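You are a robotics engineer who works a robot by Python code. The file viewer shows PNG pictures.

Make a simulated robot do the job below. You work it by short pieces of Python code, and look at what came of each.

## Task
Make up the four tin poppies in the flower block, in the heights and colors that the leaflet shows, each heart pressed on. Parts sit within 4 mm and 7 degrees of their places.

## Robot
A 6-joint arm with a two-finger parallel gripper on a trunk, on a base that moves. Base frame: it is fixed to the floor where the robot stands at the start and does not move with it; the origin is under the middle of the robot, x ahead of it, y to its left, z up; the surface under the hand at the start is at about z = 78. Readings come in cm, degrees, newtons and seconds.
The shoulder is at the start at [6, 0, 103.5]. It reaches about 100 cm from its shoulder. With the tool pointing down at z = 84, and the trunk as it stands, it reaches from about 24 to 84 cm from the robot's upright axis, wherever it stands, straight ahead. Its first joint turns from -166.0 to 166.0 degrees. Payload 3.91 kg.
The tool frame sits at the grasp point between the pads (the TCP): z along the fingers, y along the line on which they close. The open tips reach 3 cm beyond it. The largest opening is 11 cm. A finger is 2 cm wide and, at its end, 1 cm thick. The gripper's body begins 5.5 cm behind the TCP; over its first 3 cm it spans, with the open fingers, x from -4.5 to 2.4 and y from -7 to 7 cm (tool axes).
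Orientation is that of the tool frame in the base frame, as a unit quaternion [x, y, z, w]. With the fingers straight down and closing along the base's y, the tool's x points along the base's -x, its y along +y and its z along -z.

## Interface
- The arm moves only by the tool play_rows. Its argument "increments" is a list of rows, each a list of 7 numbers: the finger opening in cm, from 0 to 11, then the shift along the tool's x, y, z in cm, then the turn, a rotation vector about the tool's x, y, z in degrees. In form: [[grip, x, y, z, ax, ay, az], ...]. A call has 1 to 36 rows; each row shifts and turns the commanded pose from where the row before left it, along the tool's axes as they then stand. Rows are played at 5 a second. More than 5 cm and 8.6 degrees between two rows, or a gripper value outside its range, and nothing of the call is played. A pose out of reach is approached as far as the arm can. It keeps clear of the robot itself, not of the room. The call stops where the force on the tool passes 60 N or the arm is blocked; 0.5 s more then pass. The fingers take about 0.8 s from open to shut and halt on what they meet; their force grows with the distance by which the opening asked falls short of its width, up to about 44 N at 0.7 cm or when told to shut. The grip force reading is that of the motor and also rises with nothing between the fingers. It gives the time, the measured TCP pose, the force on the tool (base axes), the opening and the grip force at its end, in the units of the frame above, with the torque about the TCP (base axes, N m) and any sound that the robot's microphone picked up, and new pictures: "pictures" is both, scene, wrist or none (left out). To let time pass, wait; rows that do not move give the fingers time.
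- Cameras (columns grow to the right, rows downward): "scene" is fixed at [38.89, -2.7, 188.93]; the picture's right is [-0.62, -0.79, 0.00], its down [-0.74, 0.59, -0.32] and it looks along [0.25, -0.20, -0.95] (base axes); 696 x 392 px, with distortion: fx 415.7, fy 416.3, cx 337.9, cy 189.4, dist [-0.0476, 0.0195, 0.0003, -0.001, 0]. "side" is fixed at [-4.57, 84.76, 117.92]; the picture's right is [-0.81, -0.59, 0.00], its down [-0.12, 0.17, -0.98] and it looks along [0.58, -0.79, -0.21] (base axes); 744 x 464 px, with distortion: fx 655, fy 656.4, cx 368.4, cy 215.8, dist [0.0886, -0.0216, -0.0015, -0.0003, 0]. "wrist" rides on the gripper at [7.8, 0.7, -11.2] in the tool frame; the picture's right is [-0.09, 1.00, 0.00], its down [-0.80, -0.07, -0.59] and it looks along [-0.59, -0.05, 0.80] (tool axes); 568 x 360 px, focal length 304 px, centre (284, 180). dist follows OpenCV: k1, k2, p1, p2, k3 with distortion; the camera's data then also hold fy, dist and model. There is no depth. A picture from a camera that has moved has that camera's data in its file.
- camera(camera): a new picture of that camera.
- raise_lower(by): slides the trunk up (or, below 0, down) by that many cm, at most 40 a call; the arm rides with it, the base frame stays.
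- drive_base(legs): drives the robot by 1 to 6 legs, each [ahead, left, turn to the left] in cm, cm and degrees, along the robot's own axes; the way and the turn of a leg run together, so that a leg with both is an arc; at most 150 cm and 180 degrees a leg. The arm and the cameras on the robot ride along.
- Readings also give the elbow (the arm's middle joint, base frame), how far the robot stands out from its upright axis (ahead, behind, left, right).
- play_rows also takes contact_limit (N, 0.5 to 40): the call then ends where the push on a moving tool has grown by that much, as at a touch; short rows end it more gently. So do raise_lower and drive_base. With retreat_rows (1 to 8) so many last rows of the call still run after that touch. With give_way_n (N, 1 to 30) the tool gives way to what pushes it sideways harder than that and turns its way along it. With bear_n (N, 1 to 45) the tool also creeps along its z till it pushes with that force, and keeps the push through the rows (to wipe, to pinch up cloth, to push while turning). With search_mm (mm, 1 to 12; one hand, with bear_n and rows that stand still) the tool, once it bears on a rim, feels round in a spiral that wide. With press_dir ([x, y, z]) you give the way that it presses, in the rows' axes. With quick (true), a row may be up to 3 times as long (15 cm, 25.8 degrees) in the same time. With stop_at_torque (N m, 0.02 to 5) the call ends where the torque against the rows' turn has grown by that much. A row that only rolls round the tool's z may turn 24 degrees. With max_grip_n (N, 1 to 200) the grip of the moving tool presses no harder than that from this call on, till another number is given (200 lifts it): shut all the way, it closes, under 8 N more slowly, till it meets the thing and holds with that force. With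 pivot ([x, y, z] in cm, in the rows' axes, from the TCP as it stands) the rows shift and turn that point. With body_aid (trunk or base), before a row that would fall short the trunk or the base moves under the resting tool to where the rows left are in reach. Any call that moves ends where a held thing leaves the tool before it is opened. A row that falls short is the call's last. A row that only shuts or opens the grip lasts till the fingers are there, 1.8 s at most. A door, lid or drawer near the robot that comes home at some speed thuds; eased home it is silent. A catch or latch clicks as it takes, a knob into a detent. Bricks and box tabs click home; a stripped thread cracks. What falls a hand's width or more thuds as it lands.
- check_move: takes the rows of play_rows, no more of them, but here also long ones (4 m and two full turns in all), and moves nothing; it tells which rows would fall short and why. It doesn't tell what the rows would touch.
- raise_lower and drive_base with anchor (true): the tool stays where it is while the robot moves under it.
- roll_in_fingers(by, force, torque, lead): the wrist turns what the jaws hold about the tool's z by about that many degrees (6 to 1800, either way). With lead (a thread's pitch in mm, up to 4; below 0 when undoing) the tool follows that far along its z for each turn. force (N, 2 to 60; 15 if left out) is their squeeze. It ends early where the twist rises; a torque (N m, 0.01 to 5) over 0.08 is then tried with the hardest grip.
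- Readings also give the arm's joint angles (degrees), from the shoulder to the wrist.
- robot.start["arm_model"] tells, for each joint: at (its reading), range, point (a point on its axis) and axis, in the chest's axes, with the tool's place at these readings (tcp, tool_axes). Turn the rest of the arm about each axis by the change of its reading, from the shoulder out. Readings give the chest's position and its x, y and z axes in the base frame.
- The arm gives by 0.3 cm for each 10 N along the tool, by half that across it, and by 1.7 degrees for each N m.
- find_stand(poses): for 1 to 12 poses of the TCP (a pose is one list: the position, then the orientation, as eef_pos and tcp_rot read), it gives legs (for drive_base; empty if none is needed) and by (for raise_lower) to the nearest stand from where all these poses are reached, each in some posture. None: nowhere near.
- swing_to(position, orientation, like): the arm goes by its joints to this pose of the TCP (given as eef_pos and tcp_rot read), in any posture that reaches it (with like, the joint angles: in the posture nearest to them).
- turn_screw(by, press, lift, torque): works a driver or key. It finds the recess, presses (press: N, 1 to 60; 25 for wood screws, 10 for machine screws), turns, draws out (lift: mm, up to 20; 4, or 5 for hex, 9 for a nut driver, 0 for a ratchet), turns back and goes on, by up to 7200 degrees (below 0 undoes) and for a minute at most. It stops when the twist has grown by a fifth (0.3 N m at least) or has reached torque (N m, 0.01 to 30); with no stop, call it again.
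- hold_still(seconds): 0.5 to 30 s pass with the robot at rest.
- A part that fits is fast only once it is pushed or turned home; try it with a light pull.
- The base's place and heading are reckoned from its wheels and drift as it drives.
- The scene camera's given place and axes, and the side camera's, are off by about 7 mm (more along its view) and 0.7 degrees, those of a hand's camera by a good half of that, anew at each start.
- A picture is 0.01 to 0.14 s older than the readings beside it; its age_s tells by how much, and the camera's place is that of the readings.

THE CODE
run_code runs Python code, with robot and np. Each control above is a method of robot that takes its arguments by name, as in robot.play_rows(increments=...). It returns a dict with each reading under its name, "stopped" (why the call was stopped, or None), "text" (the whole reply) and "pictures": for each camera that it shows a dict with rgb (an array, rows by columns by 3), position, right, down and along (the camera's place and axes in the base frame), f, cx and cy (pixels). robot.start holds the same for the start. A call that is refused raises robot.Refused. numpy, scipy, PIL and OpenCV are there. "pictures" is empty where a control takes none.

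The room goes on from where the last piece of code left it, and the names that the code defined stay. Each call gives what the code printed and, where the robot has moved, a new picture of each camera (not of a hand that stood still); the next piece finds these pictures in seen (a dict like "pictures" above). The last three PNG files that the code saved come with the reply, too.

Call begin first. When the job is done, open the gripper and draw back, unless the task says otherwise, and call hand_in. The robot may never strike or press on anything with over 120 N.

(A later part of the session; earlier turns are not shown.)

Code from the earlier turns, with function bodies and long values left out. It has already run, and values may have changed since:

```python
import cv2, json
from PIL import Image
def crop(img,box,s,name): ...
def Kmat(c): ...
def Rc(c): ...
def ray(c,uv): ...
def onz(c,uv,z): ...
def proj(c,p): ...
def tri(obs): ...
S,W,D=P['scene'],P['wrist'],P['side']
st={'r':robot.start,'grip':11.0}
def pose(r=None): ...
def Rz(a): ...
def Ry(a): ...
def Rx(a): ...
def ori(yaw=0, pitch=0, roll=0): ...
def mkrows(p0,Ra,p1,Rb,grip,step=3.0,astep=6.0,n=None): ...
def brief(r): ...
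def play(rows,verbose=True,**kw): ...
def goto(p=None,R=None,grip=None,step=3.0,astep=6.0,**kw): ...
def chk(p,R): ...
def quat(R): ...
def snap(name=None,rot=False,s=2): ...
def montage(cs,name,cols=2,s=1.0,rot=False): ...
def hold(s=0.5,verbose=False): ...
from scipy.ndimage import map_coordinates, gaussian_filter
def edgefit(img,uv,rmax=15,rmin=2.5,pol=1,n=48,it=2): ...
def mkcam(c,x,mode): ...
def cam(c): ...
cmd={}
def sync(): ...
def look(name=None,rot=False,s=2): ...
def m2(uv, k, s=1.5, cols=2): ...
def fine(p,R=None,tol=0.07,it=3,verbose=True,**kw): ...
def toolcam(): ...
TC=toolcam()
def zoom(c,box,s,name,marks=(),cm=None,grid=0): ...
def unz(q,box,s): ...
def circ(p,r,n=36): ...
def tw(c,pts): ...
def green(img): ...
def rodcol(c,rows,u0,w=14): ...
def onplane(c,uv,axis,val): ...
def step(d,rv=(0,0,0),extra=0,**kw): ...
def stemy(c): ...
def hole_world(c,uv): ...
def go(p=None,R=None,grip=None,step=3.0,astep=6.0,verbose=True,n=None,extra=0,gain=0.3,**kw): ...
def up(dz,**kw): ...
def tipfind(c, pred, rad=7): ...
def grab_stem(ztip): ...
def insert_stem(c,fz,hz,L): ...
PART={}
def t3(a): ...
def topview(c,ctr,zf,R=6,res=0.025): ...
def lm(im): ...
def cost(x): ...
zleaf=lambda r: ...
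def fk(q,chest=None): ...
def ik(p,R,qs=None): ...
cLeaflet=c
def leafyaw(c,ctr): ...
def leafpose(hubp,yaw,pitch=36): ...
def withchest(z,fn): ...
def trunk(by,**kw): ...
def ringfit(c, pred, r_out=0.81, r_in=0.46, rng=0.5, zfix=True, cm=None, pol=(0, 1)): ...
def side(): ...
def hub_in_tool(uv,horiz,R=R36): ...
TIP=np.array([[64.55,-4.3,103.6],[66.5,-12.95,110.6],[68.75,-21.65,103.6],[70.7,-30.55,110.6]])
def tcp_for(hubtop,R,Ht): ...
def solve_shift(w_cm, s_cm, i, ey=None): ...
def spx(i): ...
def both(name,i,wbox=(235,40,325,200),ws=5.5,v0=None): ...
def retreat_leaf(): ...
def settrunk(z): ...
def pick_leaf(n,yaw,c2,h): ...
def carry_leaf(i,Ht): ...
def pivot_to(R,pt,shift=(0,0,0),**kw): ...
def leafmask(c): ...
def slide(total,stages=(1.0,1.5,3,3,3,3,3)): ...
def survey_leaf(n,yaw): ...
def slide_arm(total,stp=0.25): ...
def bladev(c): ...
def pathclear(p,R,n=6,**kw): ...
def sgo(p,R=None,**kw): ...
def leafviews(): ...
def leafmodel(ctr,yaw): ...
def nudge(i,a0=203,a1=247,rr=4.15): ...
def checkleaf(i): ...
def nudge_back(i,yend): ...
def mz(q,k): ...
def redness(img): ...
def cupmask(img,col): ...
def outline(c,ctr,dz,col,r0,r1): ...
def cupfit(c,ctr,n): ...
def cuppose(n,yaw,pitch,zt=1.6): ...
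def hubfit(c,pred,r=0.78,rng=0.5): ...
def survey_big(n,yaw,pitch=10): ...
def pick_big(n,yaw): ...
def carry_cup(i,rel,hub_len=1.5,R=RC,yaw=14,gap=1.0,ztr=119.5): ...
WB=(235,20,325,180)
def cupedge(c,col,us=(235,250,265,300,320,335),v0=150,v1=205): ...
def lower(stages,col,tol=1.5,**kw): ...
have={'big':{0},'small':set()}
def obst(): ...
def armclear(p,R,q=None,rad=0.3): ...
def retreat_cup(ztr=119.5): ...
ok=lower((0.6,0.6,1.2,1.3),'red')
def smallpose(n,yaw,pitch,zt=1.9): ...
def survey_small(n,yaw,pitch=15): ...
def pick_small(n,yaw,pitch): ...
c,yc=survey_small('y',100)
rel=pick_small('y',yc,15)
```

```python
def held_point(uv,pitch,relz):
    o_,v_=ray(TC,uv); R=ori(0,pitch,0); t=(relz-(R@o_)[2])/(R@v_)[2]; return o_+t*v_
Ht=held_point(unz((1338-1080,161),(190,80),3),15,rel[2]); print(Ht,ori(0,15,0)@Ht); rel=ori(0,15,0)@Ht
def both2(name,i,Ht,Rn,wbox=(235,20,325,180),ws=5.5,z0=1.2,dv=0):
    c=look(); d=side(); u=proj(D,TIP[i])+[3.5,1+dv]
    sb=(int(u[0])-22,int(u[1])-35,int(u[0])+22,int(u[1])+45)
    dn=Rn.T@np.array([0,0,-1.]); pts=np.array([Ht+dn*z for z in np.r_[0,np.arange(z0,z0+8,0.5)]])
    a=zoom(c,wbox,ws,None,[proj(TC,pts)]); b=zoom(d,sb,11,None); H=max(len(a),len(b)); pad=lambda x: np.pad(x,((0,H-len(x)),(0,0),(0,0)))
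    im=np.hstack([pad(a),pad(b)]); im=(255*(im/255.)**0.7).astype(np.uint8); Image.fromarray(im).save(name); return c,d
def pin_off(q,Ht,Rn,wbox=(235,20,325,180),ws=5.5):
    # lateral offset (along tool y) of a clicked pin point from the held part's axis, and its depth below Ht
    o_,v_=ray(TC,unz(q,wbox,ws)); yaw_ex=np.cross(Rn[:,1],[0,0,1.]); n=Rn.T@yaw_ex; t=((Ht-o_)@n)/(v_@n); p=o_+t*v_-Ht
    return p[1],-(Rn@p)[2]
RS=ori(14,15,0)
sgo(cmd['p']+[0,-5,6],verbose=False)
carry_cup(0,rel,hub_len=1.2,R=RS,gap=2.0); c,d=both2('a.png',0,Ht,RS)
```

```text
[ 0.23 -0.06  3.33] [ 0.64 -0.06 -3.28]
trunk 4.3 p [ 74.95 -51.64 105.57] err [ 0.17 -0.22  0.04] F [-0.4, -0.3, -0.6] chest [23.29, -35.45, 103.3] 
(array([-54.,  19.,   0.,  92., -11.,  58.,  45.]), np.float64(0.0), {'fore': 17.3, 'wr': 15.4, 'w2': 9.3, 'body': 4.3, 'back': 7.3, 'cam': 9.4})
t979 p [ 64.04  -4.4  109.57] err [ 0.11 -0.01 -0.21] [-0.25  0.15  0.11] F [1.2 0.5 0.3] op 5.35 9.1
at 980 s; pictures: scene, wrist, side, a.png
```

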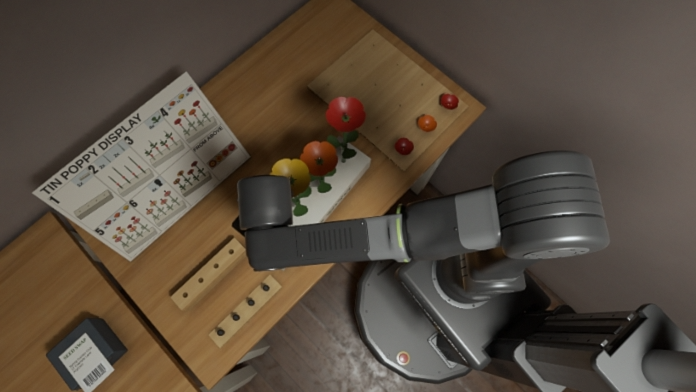

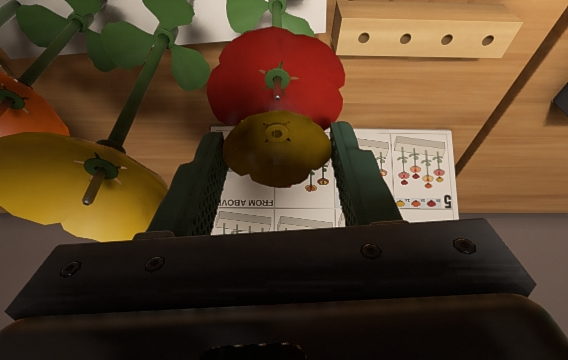

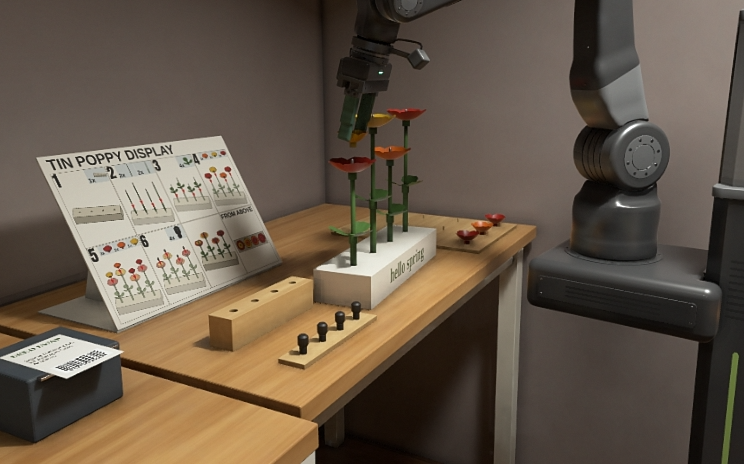

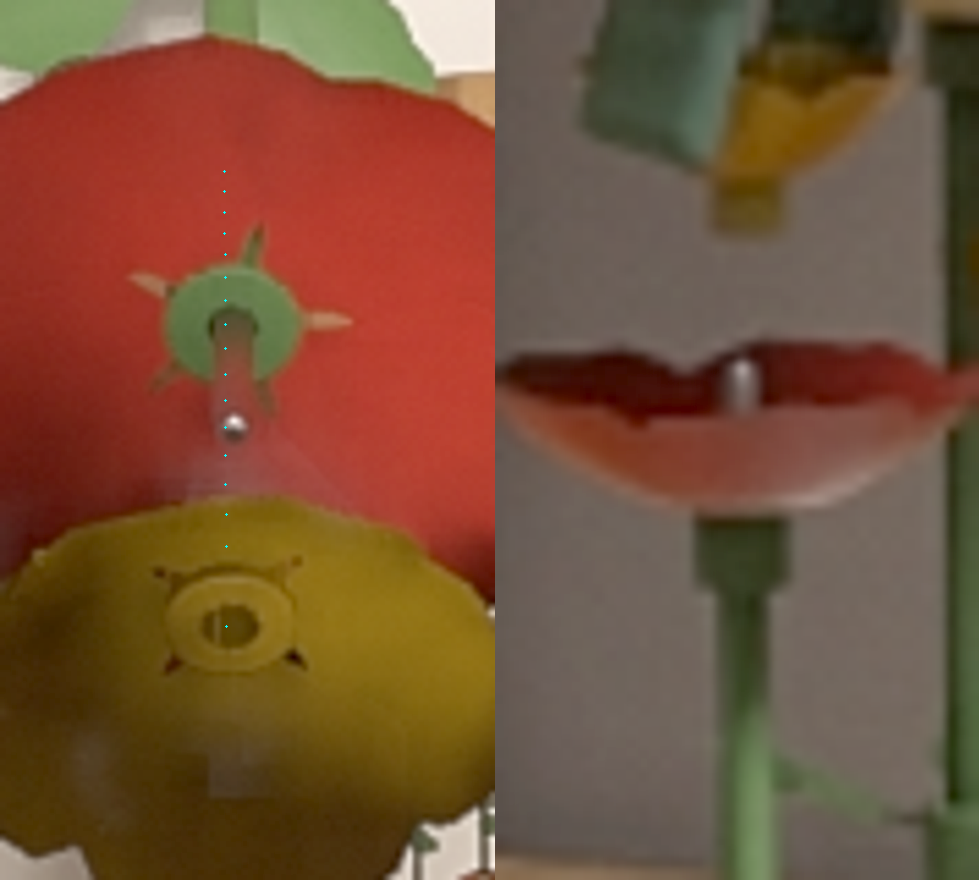

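```python
Ht=held_point(unz((230.5,626),WB,5.5),15,-3.28)
step([*solve_shift(0.04,-0.09,0),0]); trunk(-1.7,contact_limit=3); c,d=both2('a.png',0,Ht,RS)
zoom(d,(325,85,425,185),9,'b.png')
```

```text
trunk -1.7 p [ 64.12  -4.48 107.99] err [ 0.09 -0.15 -0.03] F [-0.1, -0.1, 0.9] chest [23.03, -35.31, 101.79]
at 982 s; pictures: scene, wrist, side, a.png, b.png
```

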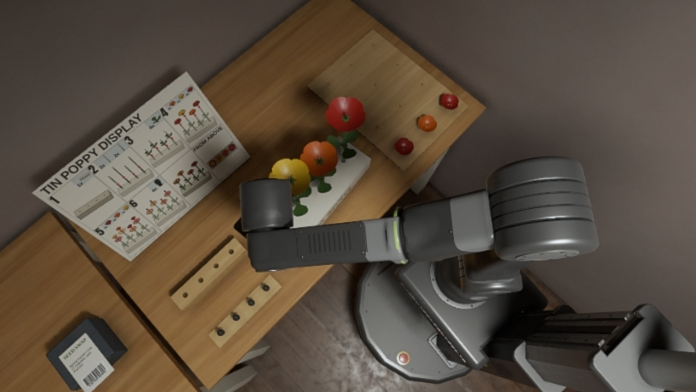

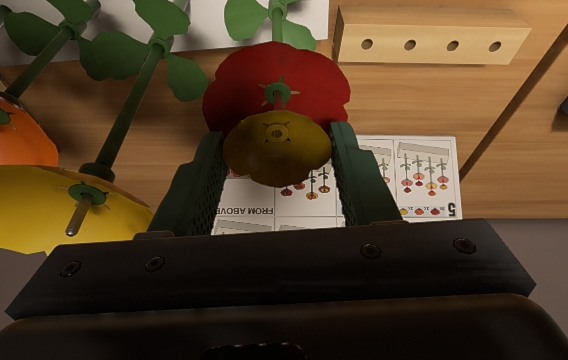

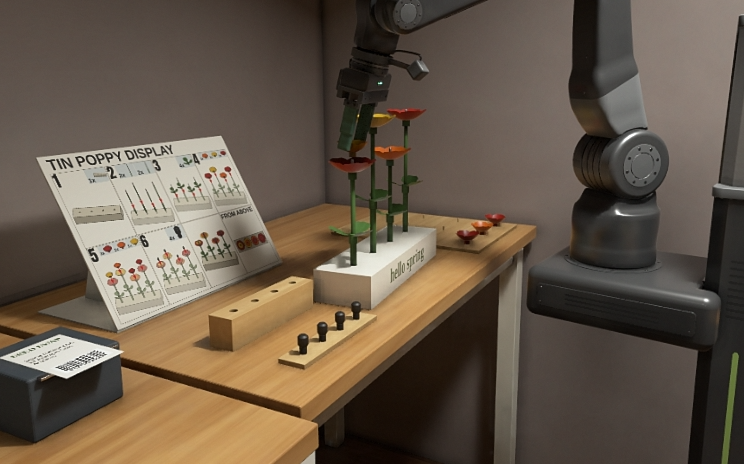

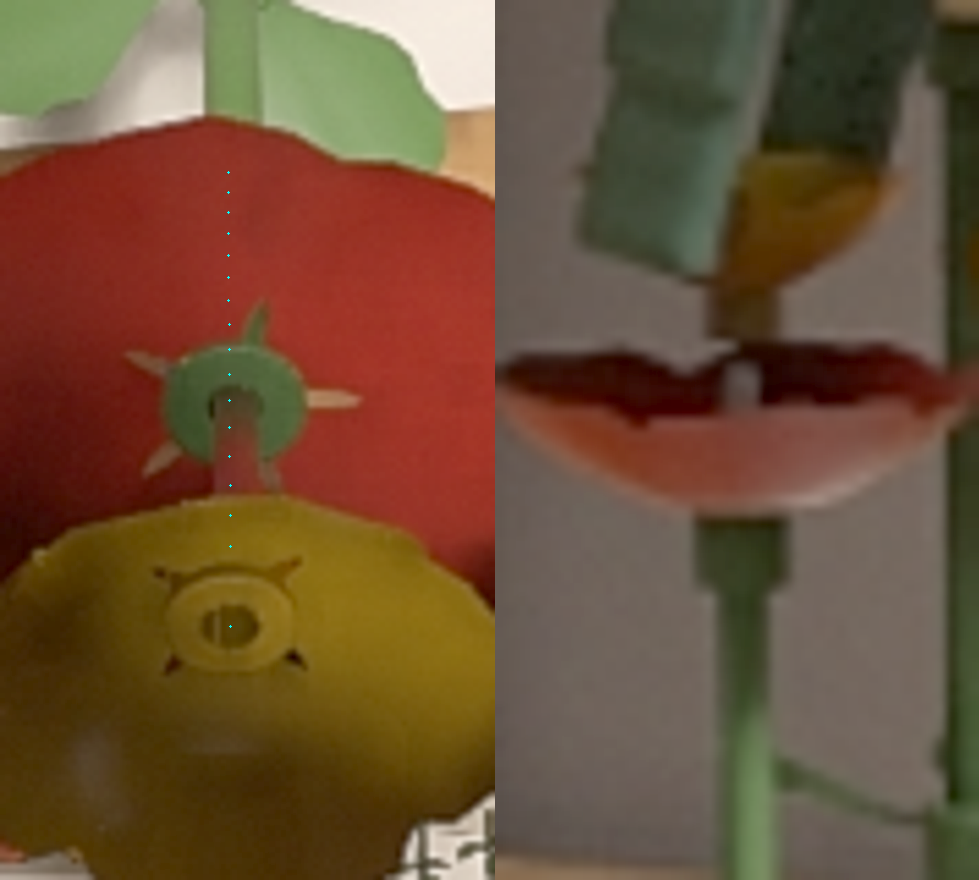

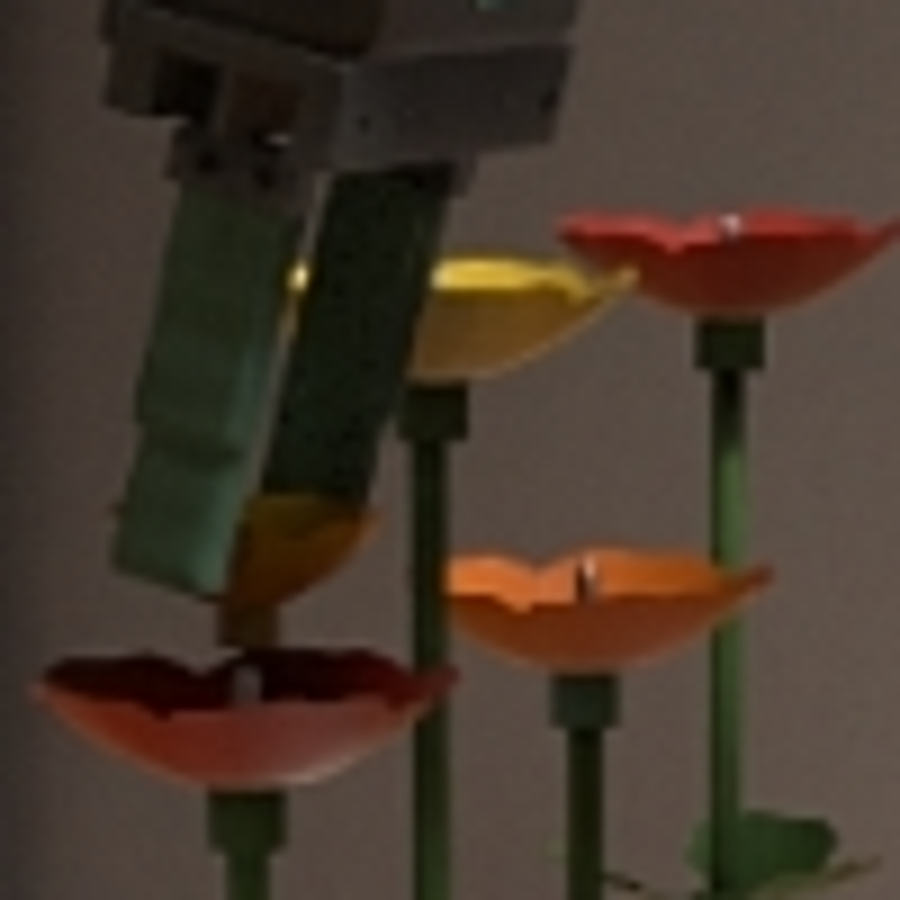

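```python
def bore_uv(c,Ht,Rn):
    # template match of the held cup's centre between pictures
    u=proj(TC,Ht).round().astype(int); return cv2.cvtColor(c['rgb'],cv2.COLOR_RGB2GRAY).astype(np.float32),u
def lower2(stages,Ht,tol=1.5):
    c0=look(); u=proj(TC,Ht).round().astype(int); done=0
    def feat(c):
        g=np.log(c['rgb'].astype(np.float32).sum(2)+20); return (gaussian_filter(g,0.7)-gaussian_filter(g,3)).astype(np.float32)
    T=feat(c0)[u[1]-16:u[1]+14,u[0]-20:u[0]+21]
    for s_ in stages:
        z0=cmd['p'][2]; r=robot.raise_lower(by=-float(s_),contact_limit=3); st['r']=r
        cmd['p']=np.array([*cmd['p'][:2],pose()[0][2]]) if r['stopped'] else cmd['p']-[0,0,s_]
        done+=z0-cmd['p'][2]; M=cv2.matchTemplate(feat(look())[u[1]-22:u[1]+20,u[0]-26:u[0]+27],T,cv2.TM_CCOEFF_NORMED); k=np.unravel_index(M.argmax(),M.shape); sh=np.array(k)-6
        print('   done',round(done,2),'shift',sh,round(float(M.max()),2),'F',st['r']['force'],(r['stopped'] or '')[:30])
        if r['stopped'] or (np.abs(sh).max()>tol and M.max()>0.4): return False
    return True
step([*solve_shift(0.06,0,0),0])
ok=lower2((0.5,0.5,0.6,0.55),Ht); c,d=both2('a.png',0,Ht,RS); zoom(d,(325,85,425,185),7,'b.png'); print(ok)
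```

```text
done 0.5 shift [0 0] 0.99 F [0.7, -0.5, -0.3] 
   done 1.0 shift [0 0] 0.98 F [-0.5, 0.1, 0.4] 
   done 1.6 shift [0 0] 0.86 F [-0.4, 0.2, 0.0] 
   done 2.07 shift [0 0] 0.82 F [0.8, -0.5, 1.0] the force on the tool changed 
False
at 990 s; pictures: scene, wrist, side, a.png, b.png
```

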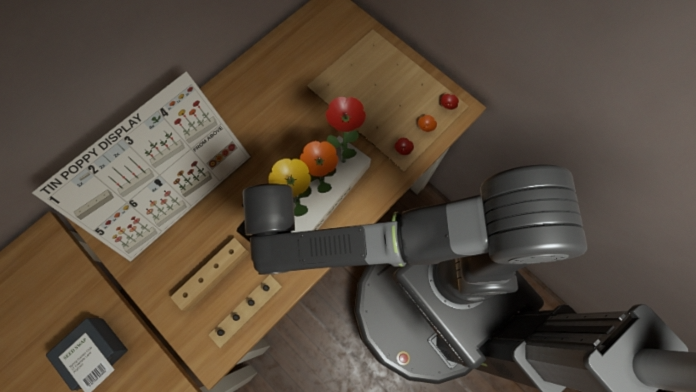

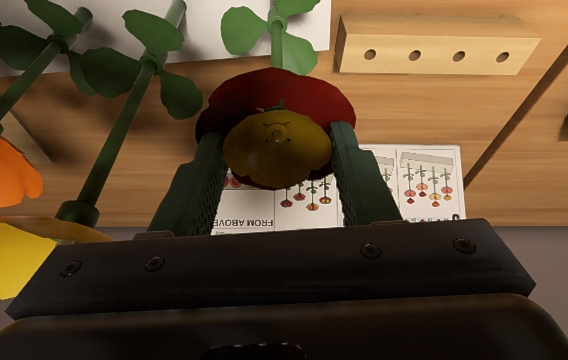

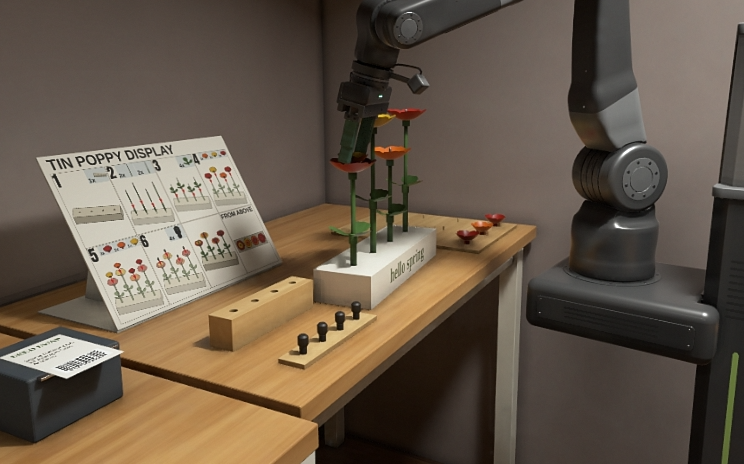

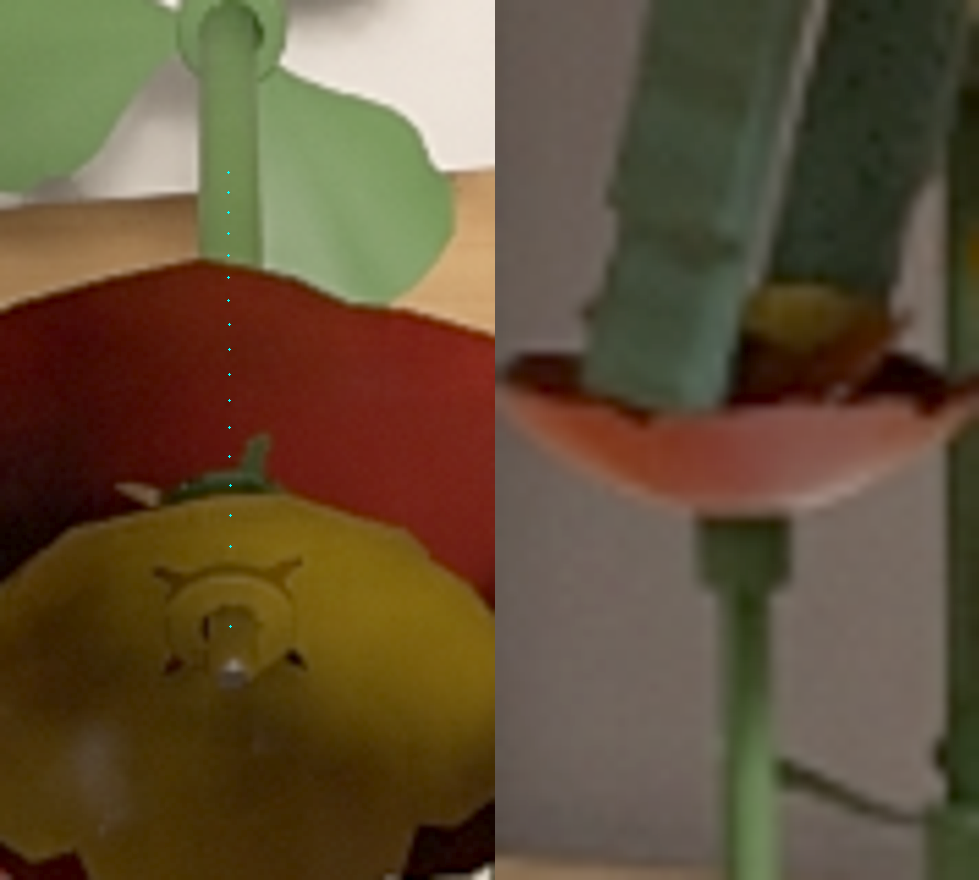

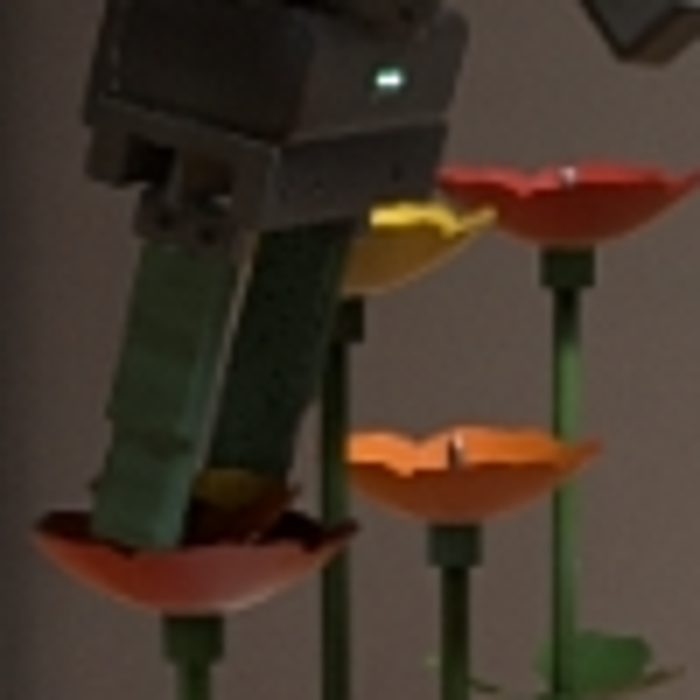

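```python
go(grip=5.85,extra=3); c,d=both2('a.png',0,Ht,RS); have['small'].add(0)
r=up(6,step=0.6,contact_limit=4); go([*cmd['p'][:2],119.5],verbose=False)
d=side(); zoom(d,(320,95,440,185),10,'b.png')
```

```text
t992 p [ 64.    -4.4  105.96] err [ 0.01 -0.12  0.01] [-0.25  0.15  0.11] F [-0.1  0.1  2.3] op 5.83 0.1  
t995 p [ 63.9   -4.3  111.83] err [-0.09 -0.02 -0.12] [-0.24  0.03  0.11] F [0.6 0.  0.3] op 5.83 0.1
at 996 s; pictures: scene, wrist, side, a.png, b.png
```

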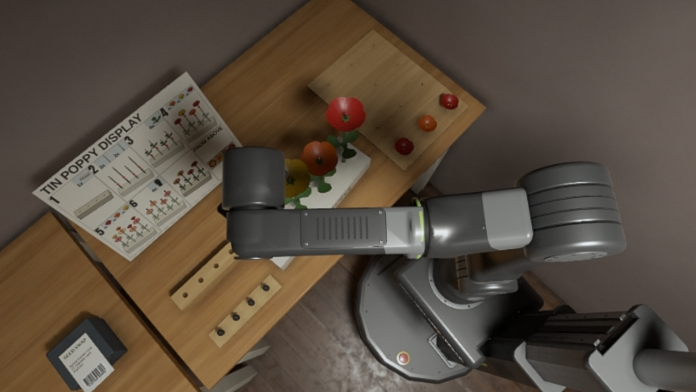

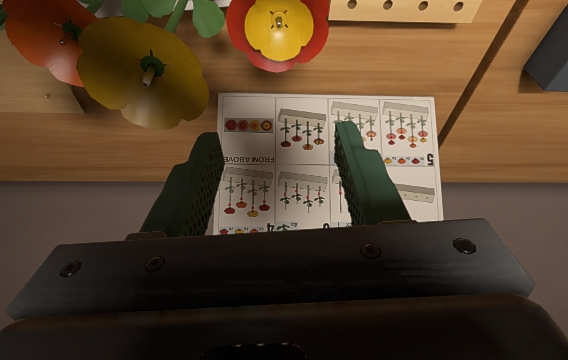

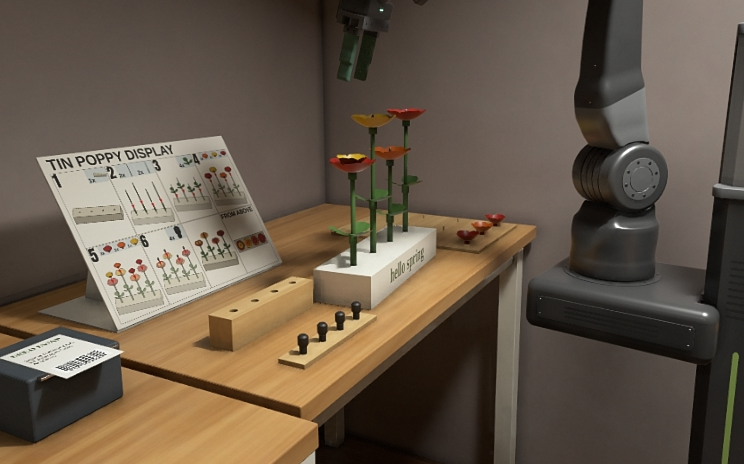

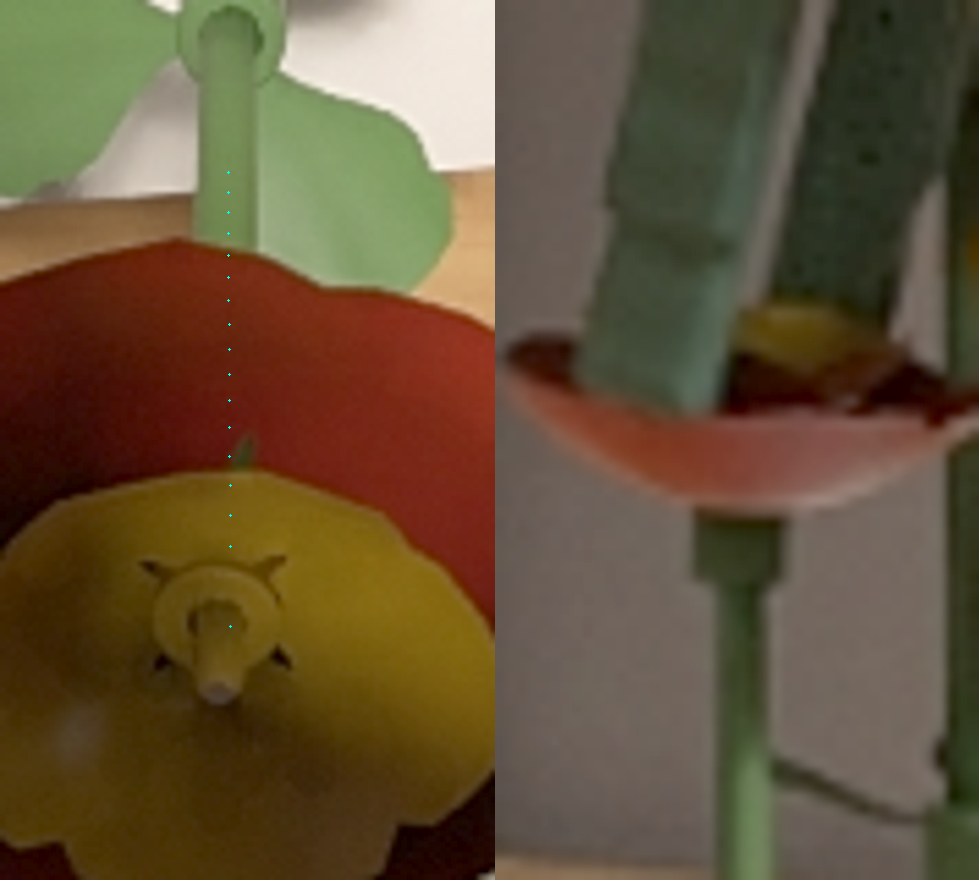

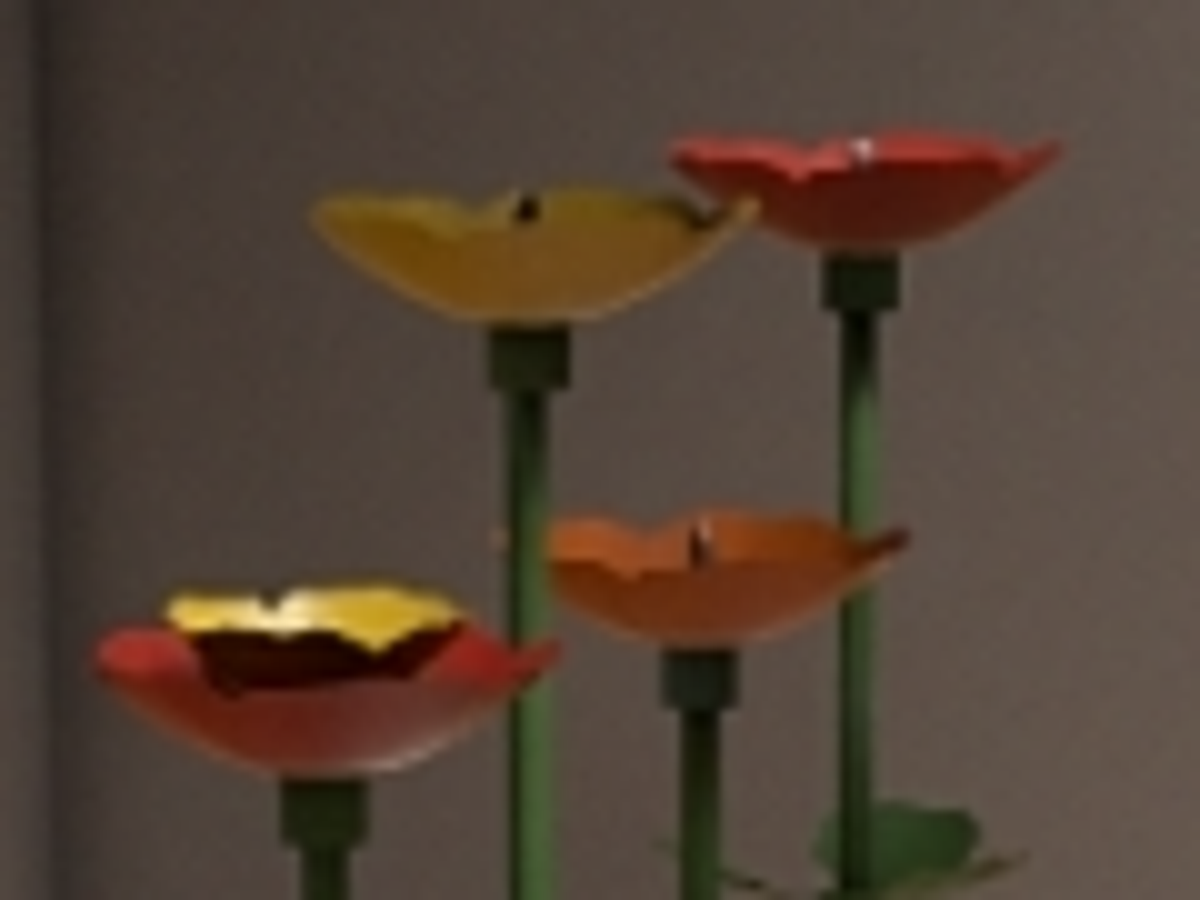

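```python
def borefit(c,pred,cm=None):
    return ringfit(c,pred,r_in=0.29,rng=0.3,cm=cm)
sgo([66,-54,119.5],ori(30,15,0),verbose=False); sgo([66,-55,105],ori(62,15,0),verbose=False)
c,yc=survey_small('r2',62); assert abs(yc-62)<8
rel=pick_small('r2',yc,15)
```

```text
r2 [ 64.63 -47.13  79.95] yaw 59.76028655806647 2.6574551500696093 0.02802148726903475
lat 0.06778548698105921 2.6766561287368362 0.027261575436342556 [ 64.72 -47.13  79.95]
t1008 p [ 64.43 -47.63  83.11] err [ 0.06 -0.1  -0.03] [-0.11  0.17 -0.28] F [-0.9 -0.5 -0.6] op 6.23 0.0  
t1011 p [ 64.41 -47.58  83.11] err [ 0.04 -0.05 -0.03] [-0.35  0.14 -0.24] F [ 1.  -0.1  2.1] op 5.35 5.4  
rel [ 0.49  0.   -3.17]
t1013 p [ 64.41 -47.55  84.23] err [ 0.04 -0.02  0.09] [-0.35  0.14 -0.24] F [-0.4  0.2 -0.4] op 5.35 4.9  
t1015 p [ 64.48 -47.56  87.1 ] err [ 0.11 -0.03 -0.04] [-0.35  0.14 -0.24] F [-0.8  0.1  0.1] op 5.35 5.1
at 1015 s; pictures: scene, wrist, side, b.png, a.png
```

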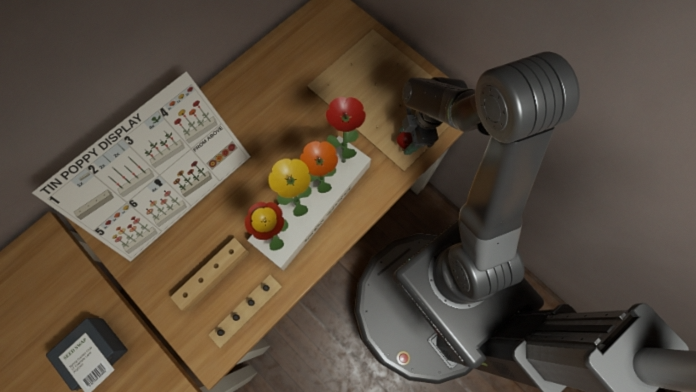

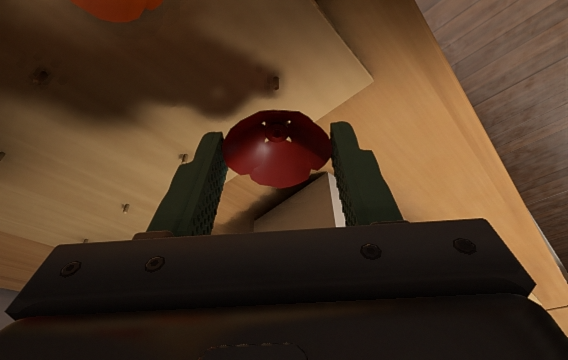

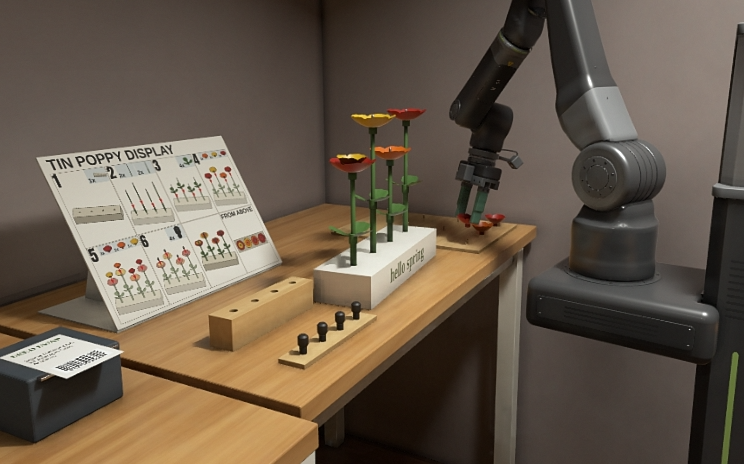

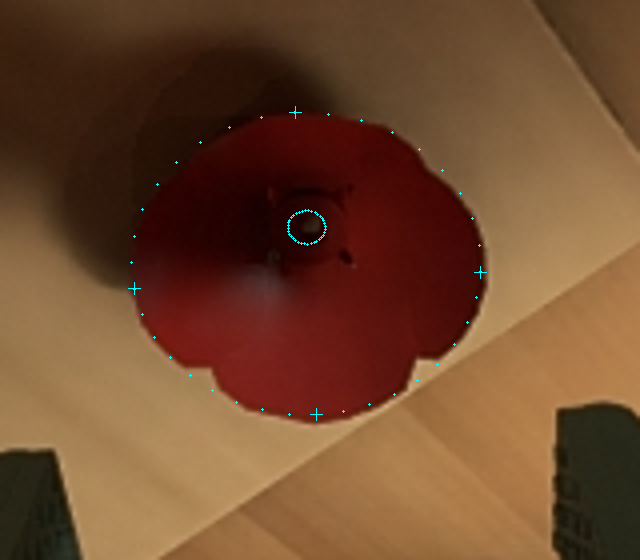

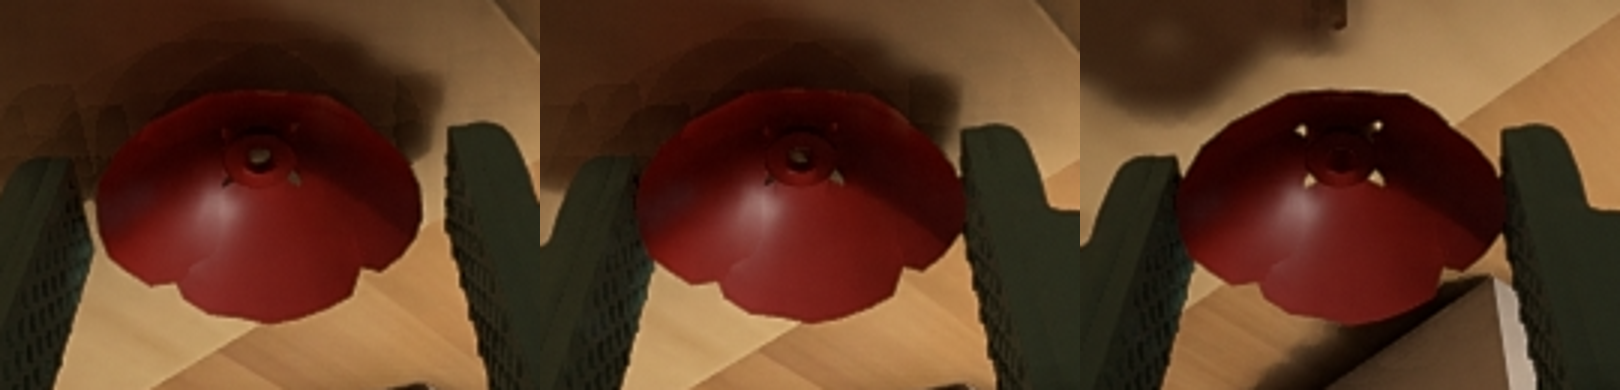

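```python
Ht=held_point(unz((1341-1080,160),(190,80),3),15,-3.25); rel=ori(0,15,0)@Ht; print(rel)
go(grip=0,extra=2,max_grip_n=9,verbose=False)
sgo(cmd['p']+[0,-5,6],verbose=False)
carry_cup(2,rel,hub_len=1.2,R=RS,gap=2.0); c,d=both2('a.png',2,Ht,RS)
```

```text
[ 0.59  0.   -3.25]
trunk 4.0 p [ 64.4  -52.46 105.15] err [-0.05  0.05  0.04] F [0.3, -0.3, 0.7] chest [23.08, -35.53, 103.5] 
(array([-30.,  12.,   0.,  99.,  -5.,  55.,  19.]), np.float64(0.0), {'fore': 14.2, 'wr': 14.2, 'w2': 9.2, 'body': 4.2, 'back': 7.2, 'cam': 8.7})
t1031 p [ 68.46 -21.83 109.77] err [ 0.   -0.09  0.02] [-0.23  0.03 -0.01] F [ 0.6  0.2 -0.4] op 5.36 8.4
at 1032 s; pictures: scene, wrist, side, a.png
```

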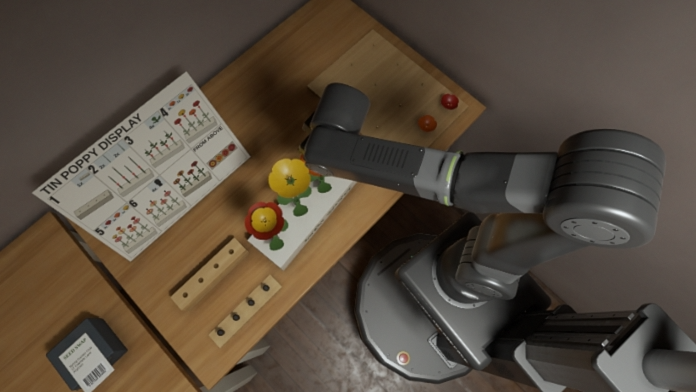

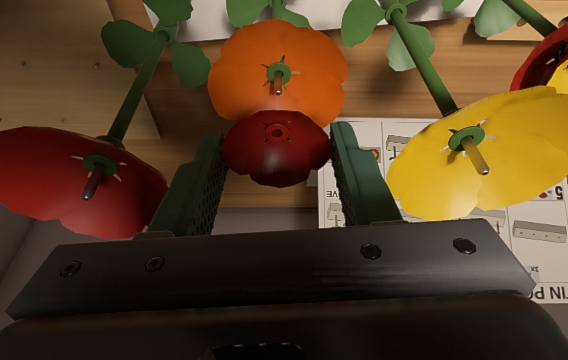

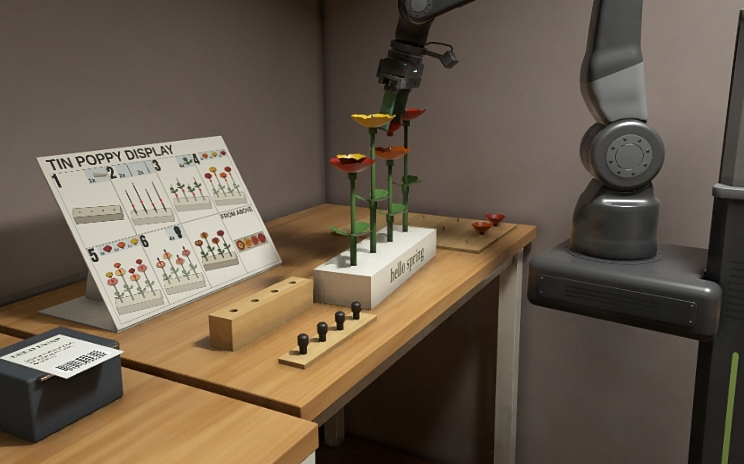

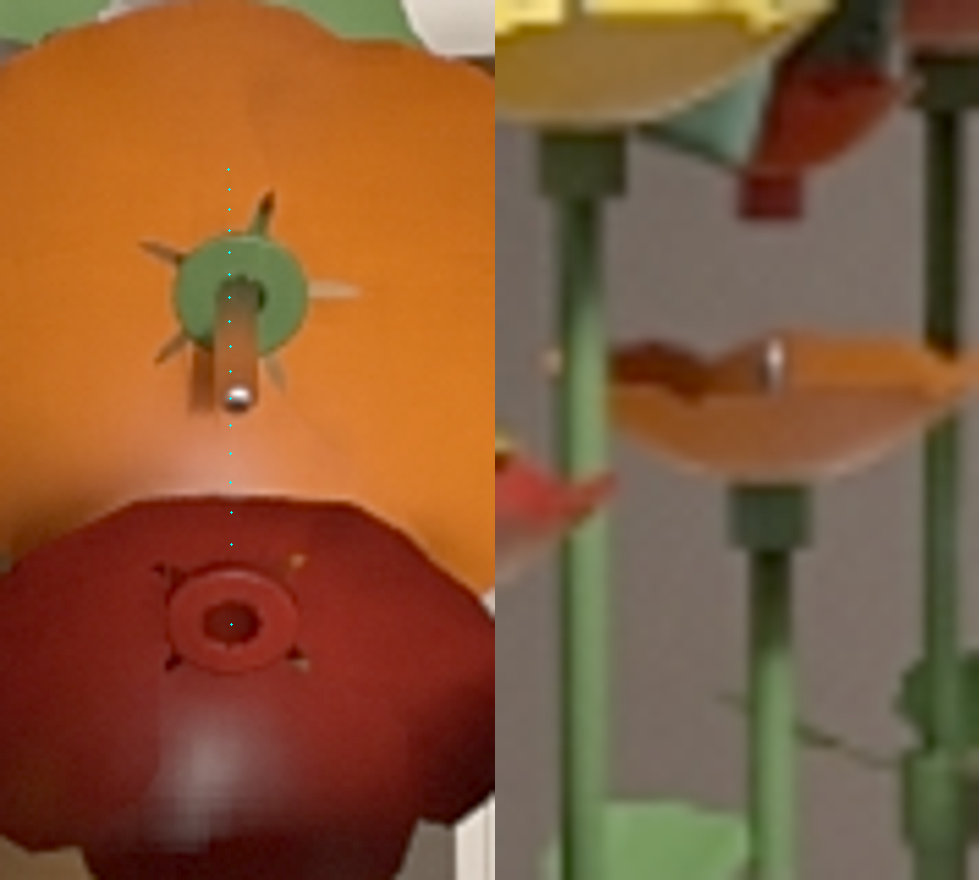

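```python
step([*solve_shift(0.07,-0.02,2),0]); trunk(-1.85,contact_limit=3); c,d=both2('a.png',2,Ht,RS)
ok=lower2((0.5,0.5,0.75),Ht); c,d=both2('b.png',2,Ht,RS); print(ok)
```

```text
trunk -1.85 p [ 68.43 -21.73 107.84] err [-0.01 -0.03 -0.07] F [0.0, 0.0, 0.3] chest [23.02, -35.38, 101.89] 
   done 0.5 shift [0 0] 0.99 F [0.0, 0.0, -0.7] 
   done 1.0 shift [0 0] 0.99 F [0.3, 0.5, -0.1] 
   done 1.75 shift [0 0] 0.7 F [-0.3, -0.5, 0.4] 
True
at 1040 s; pictures: scene, wrist, side, a.png, b.png
```

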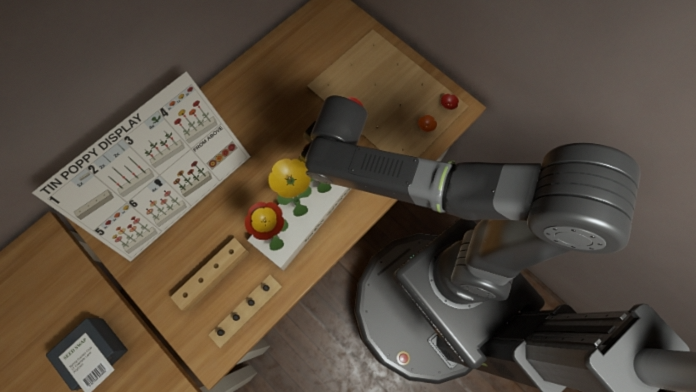

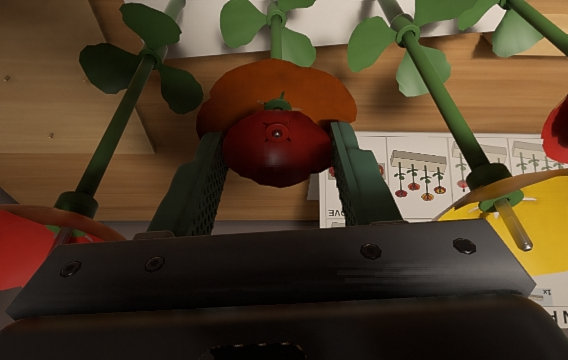

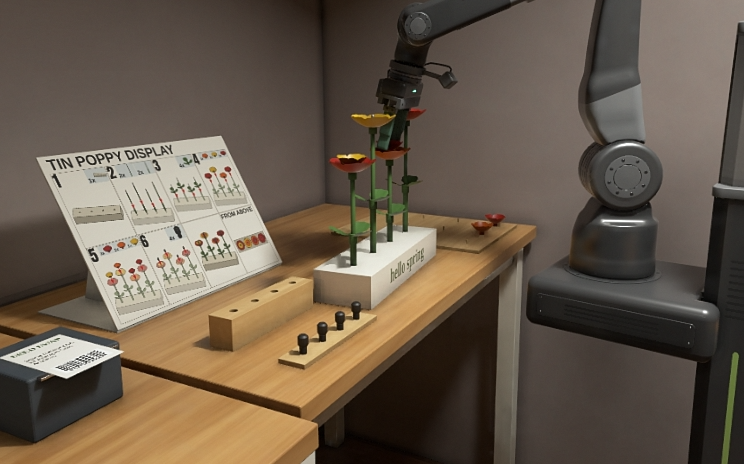

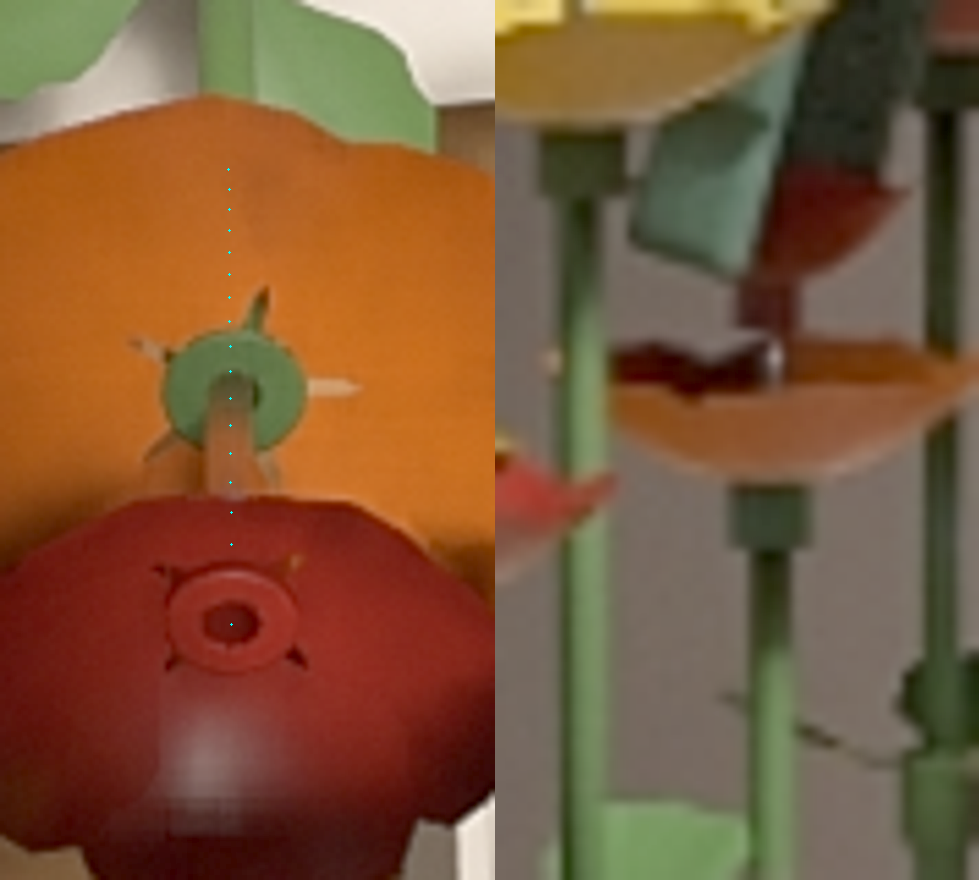

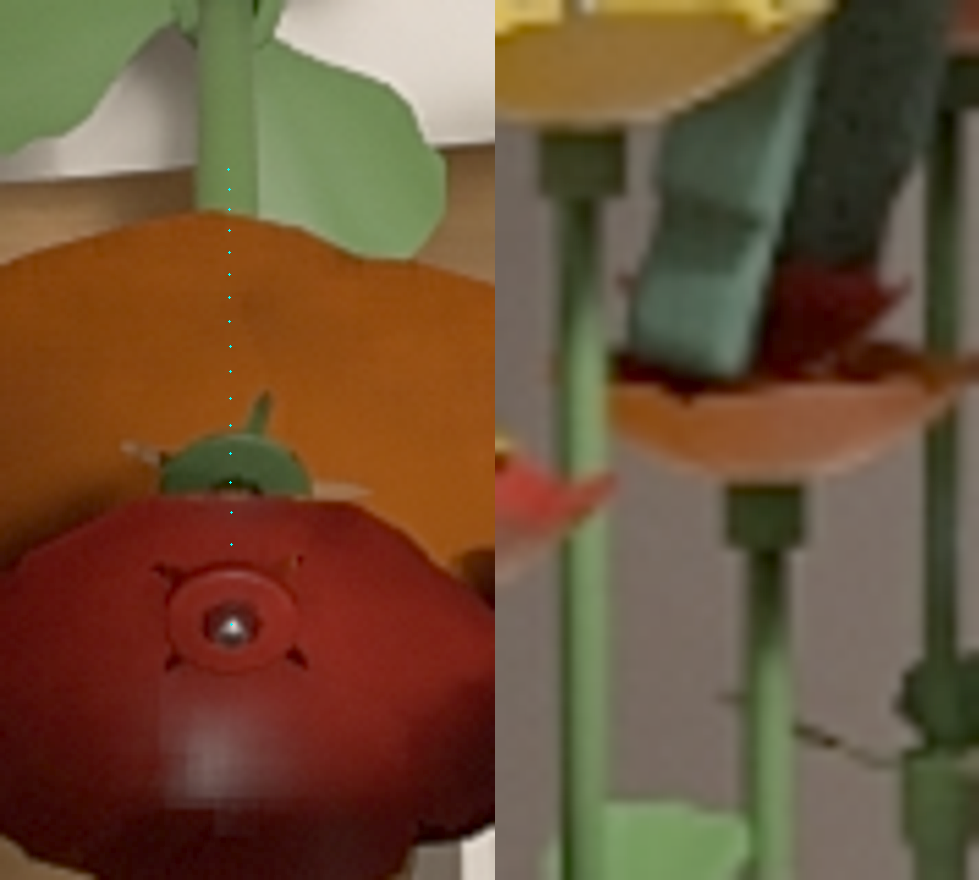

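```python
trunk(-0.15,contact_limit=3); go(grip=5.75,extra=3); have['small'].add(2)
r=up(3,step=0.5,contact_limit=4); assert not r['stopped']; c,d=both2('c.png',2,Ht,RS)
r=up(4,step=1,contact_limit=4); go([*cmd['p'][:2],119.5],verbose=False)
sgo([66,-54,119.5],ori(30,15,0),verbose=False); sgo([66,-57,105],ori(33,15,0),verbose=False)
c,yc=survey_small('o',33); assert abs(yc-33)<8
rel=pick_small('o',yc,15)
```

```text
trunk -0.15 p [ 68.52 -21.81 106.06] err [ 0.08 -0.11  0.05] F [0.4, 0.3, -0.4] chest [23.03, -35.27, 99.91] 
t1042 p [ 68.48 -21.79 106.01] err [ 0.04 -0.09  0.  ] [-0.23  0.03 -0.01] F [ 0.  -0.4  0.4] op 5.75 0.0  
t1044 p [ 68.33 -21.83 108.99] err [-0.11 -0.13 -0.02] [-0.23  0.03 -0.01] F [ 0.  -0.4  0.6] op 5.75 0.0  
t1046 p [ 68.47 -21.83 113.11] err [ 0.07 -0.09  0.11] [-0.23  0.03 -0.01] F [ 0.2  0.7 -0.3] op 5.75 0.0  
o [ 65.95 -57.25  79.95] yaw 33.89171841692102 2.6823284464911263 0.03572494309194463
lat 0.007736451129684572 2.7184163702392516 0.035833674579850205 [ 66.01 -57.1   79.95]
t1058 p [ 65.52 -57.57  83.27] err [-0.01 -0.08  0.13] [ 0.09  0.14 -0.11] F [-0.5 -0.6  0.3] op 6.25 0.1  
t1061 p [ 65.63 -57.6   83.11] err [ 0.1  -0.11 -0.03] [-0.03 -0.27 -0.12] F [0.9 1.2 1.3] op 5.33 9.6  
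rel [ 0.47  0.   -3.17]
t1064 p [ 65.51 -57.61  84.07] err [-0.02 -0.12 -0.07] [ 0.08 -0.24 -0.1 ] F [-0.3  0.1  0.7] op 5.33 8.8  
t1065 p [ 65.62 -57.59  86.95] err [ 0.09 -0.1  -0.19] [-0.04 -0.27 -0.01] F [-0.2  0.8  0.5] op 5.33 9.3
at 1066 s; pictures: scene, wrist, side, c.png, b.png, a.png
```

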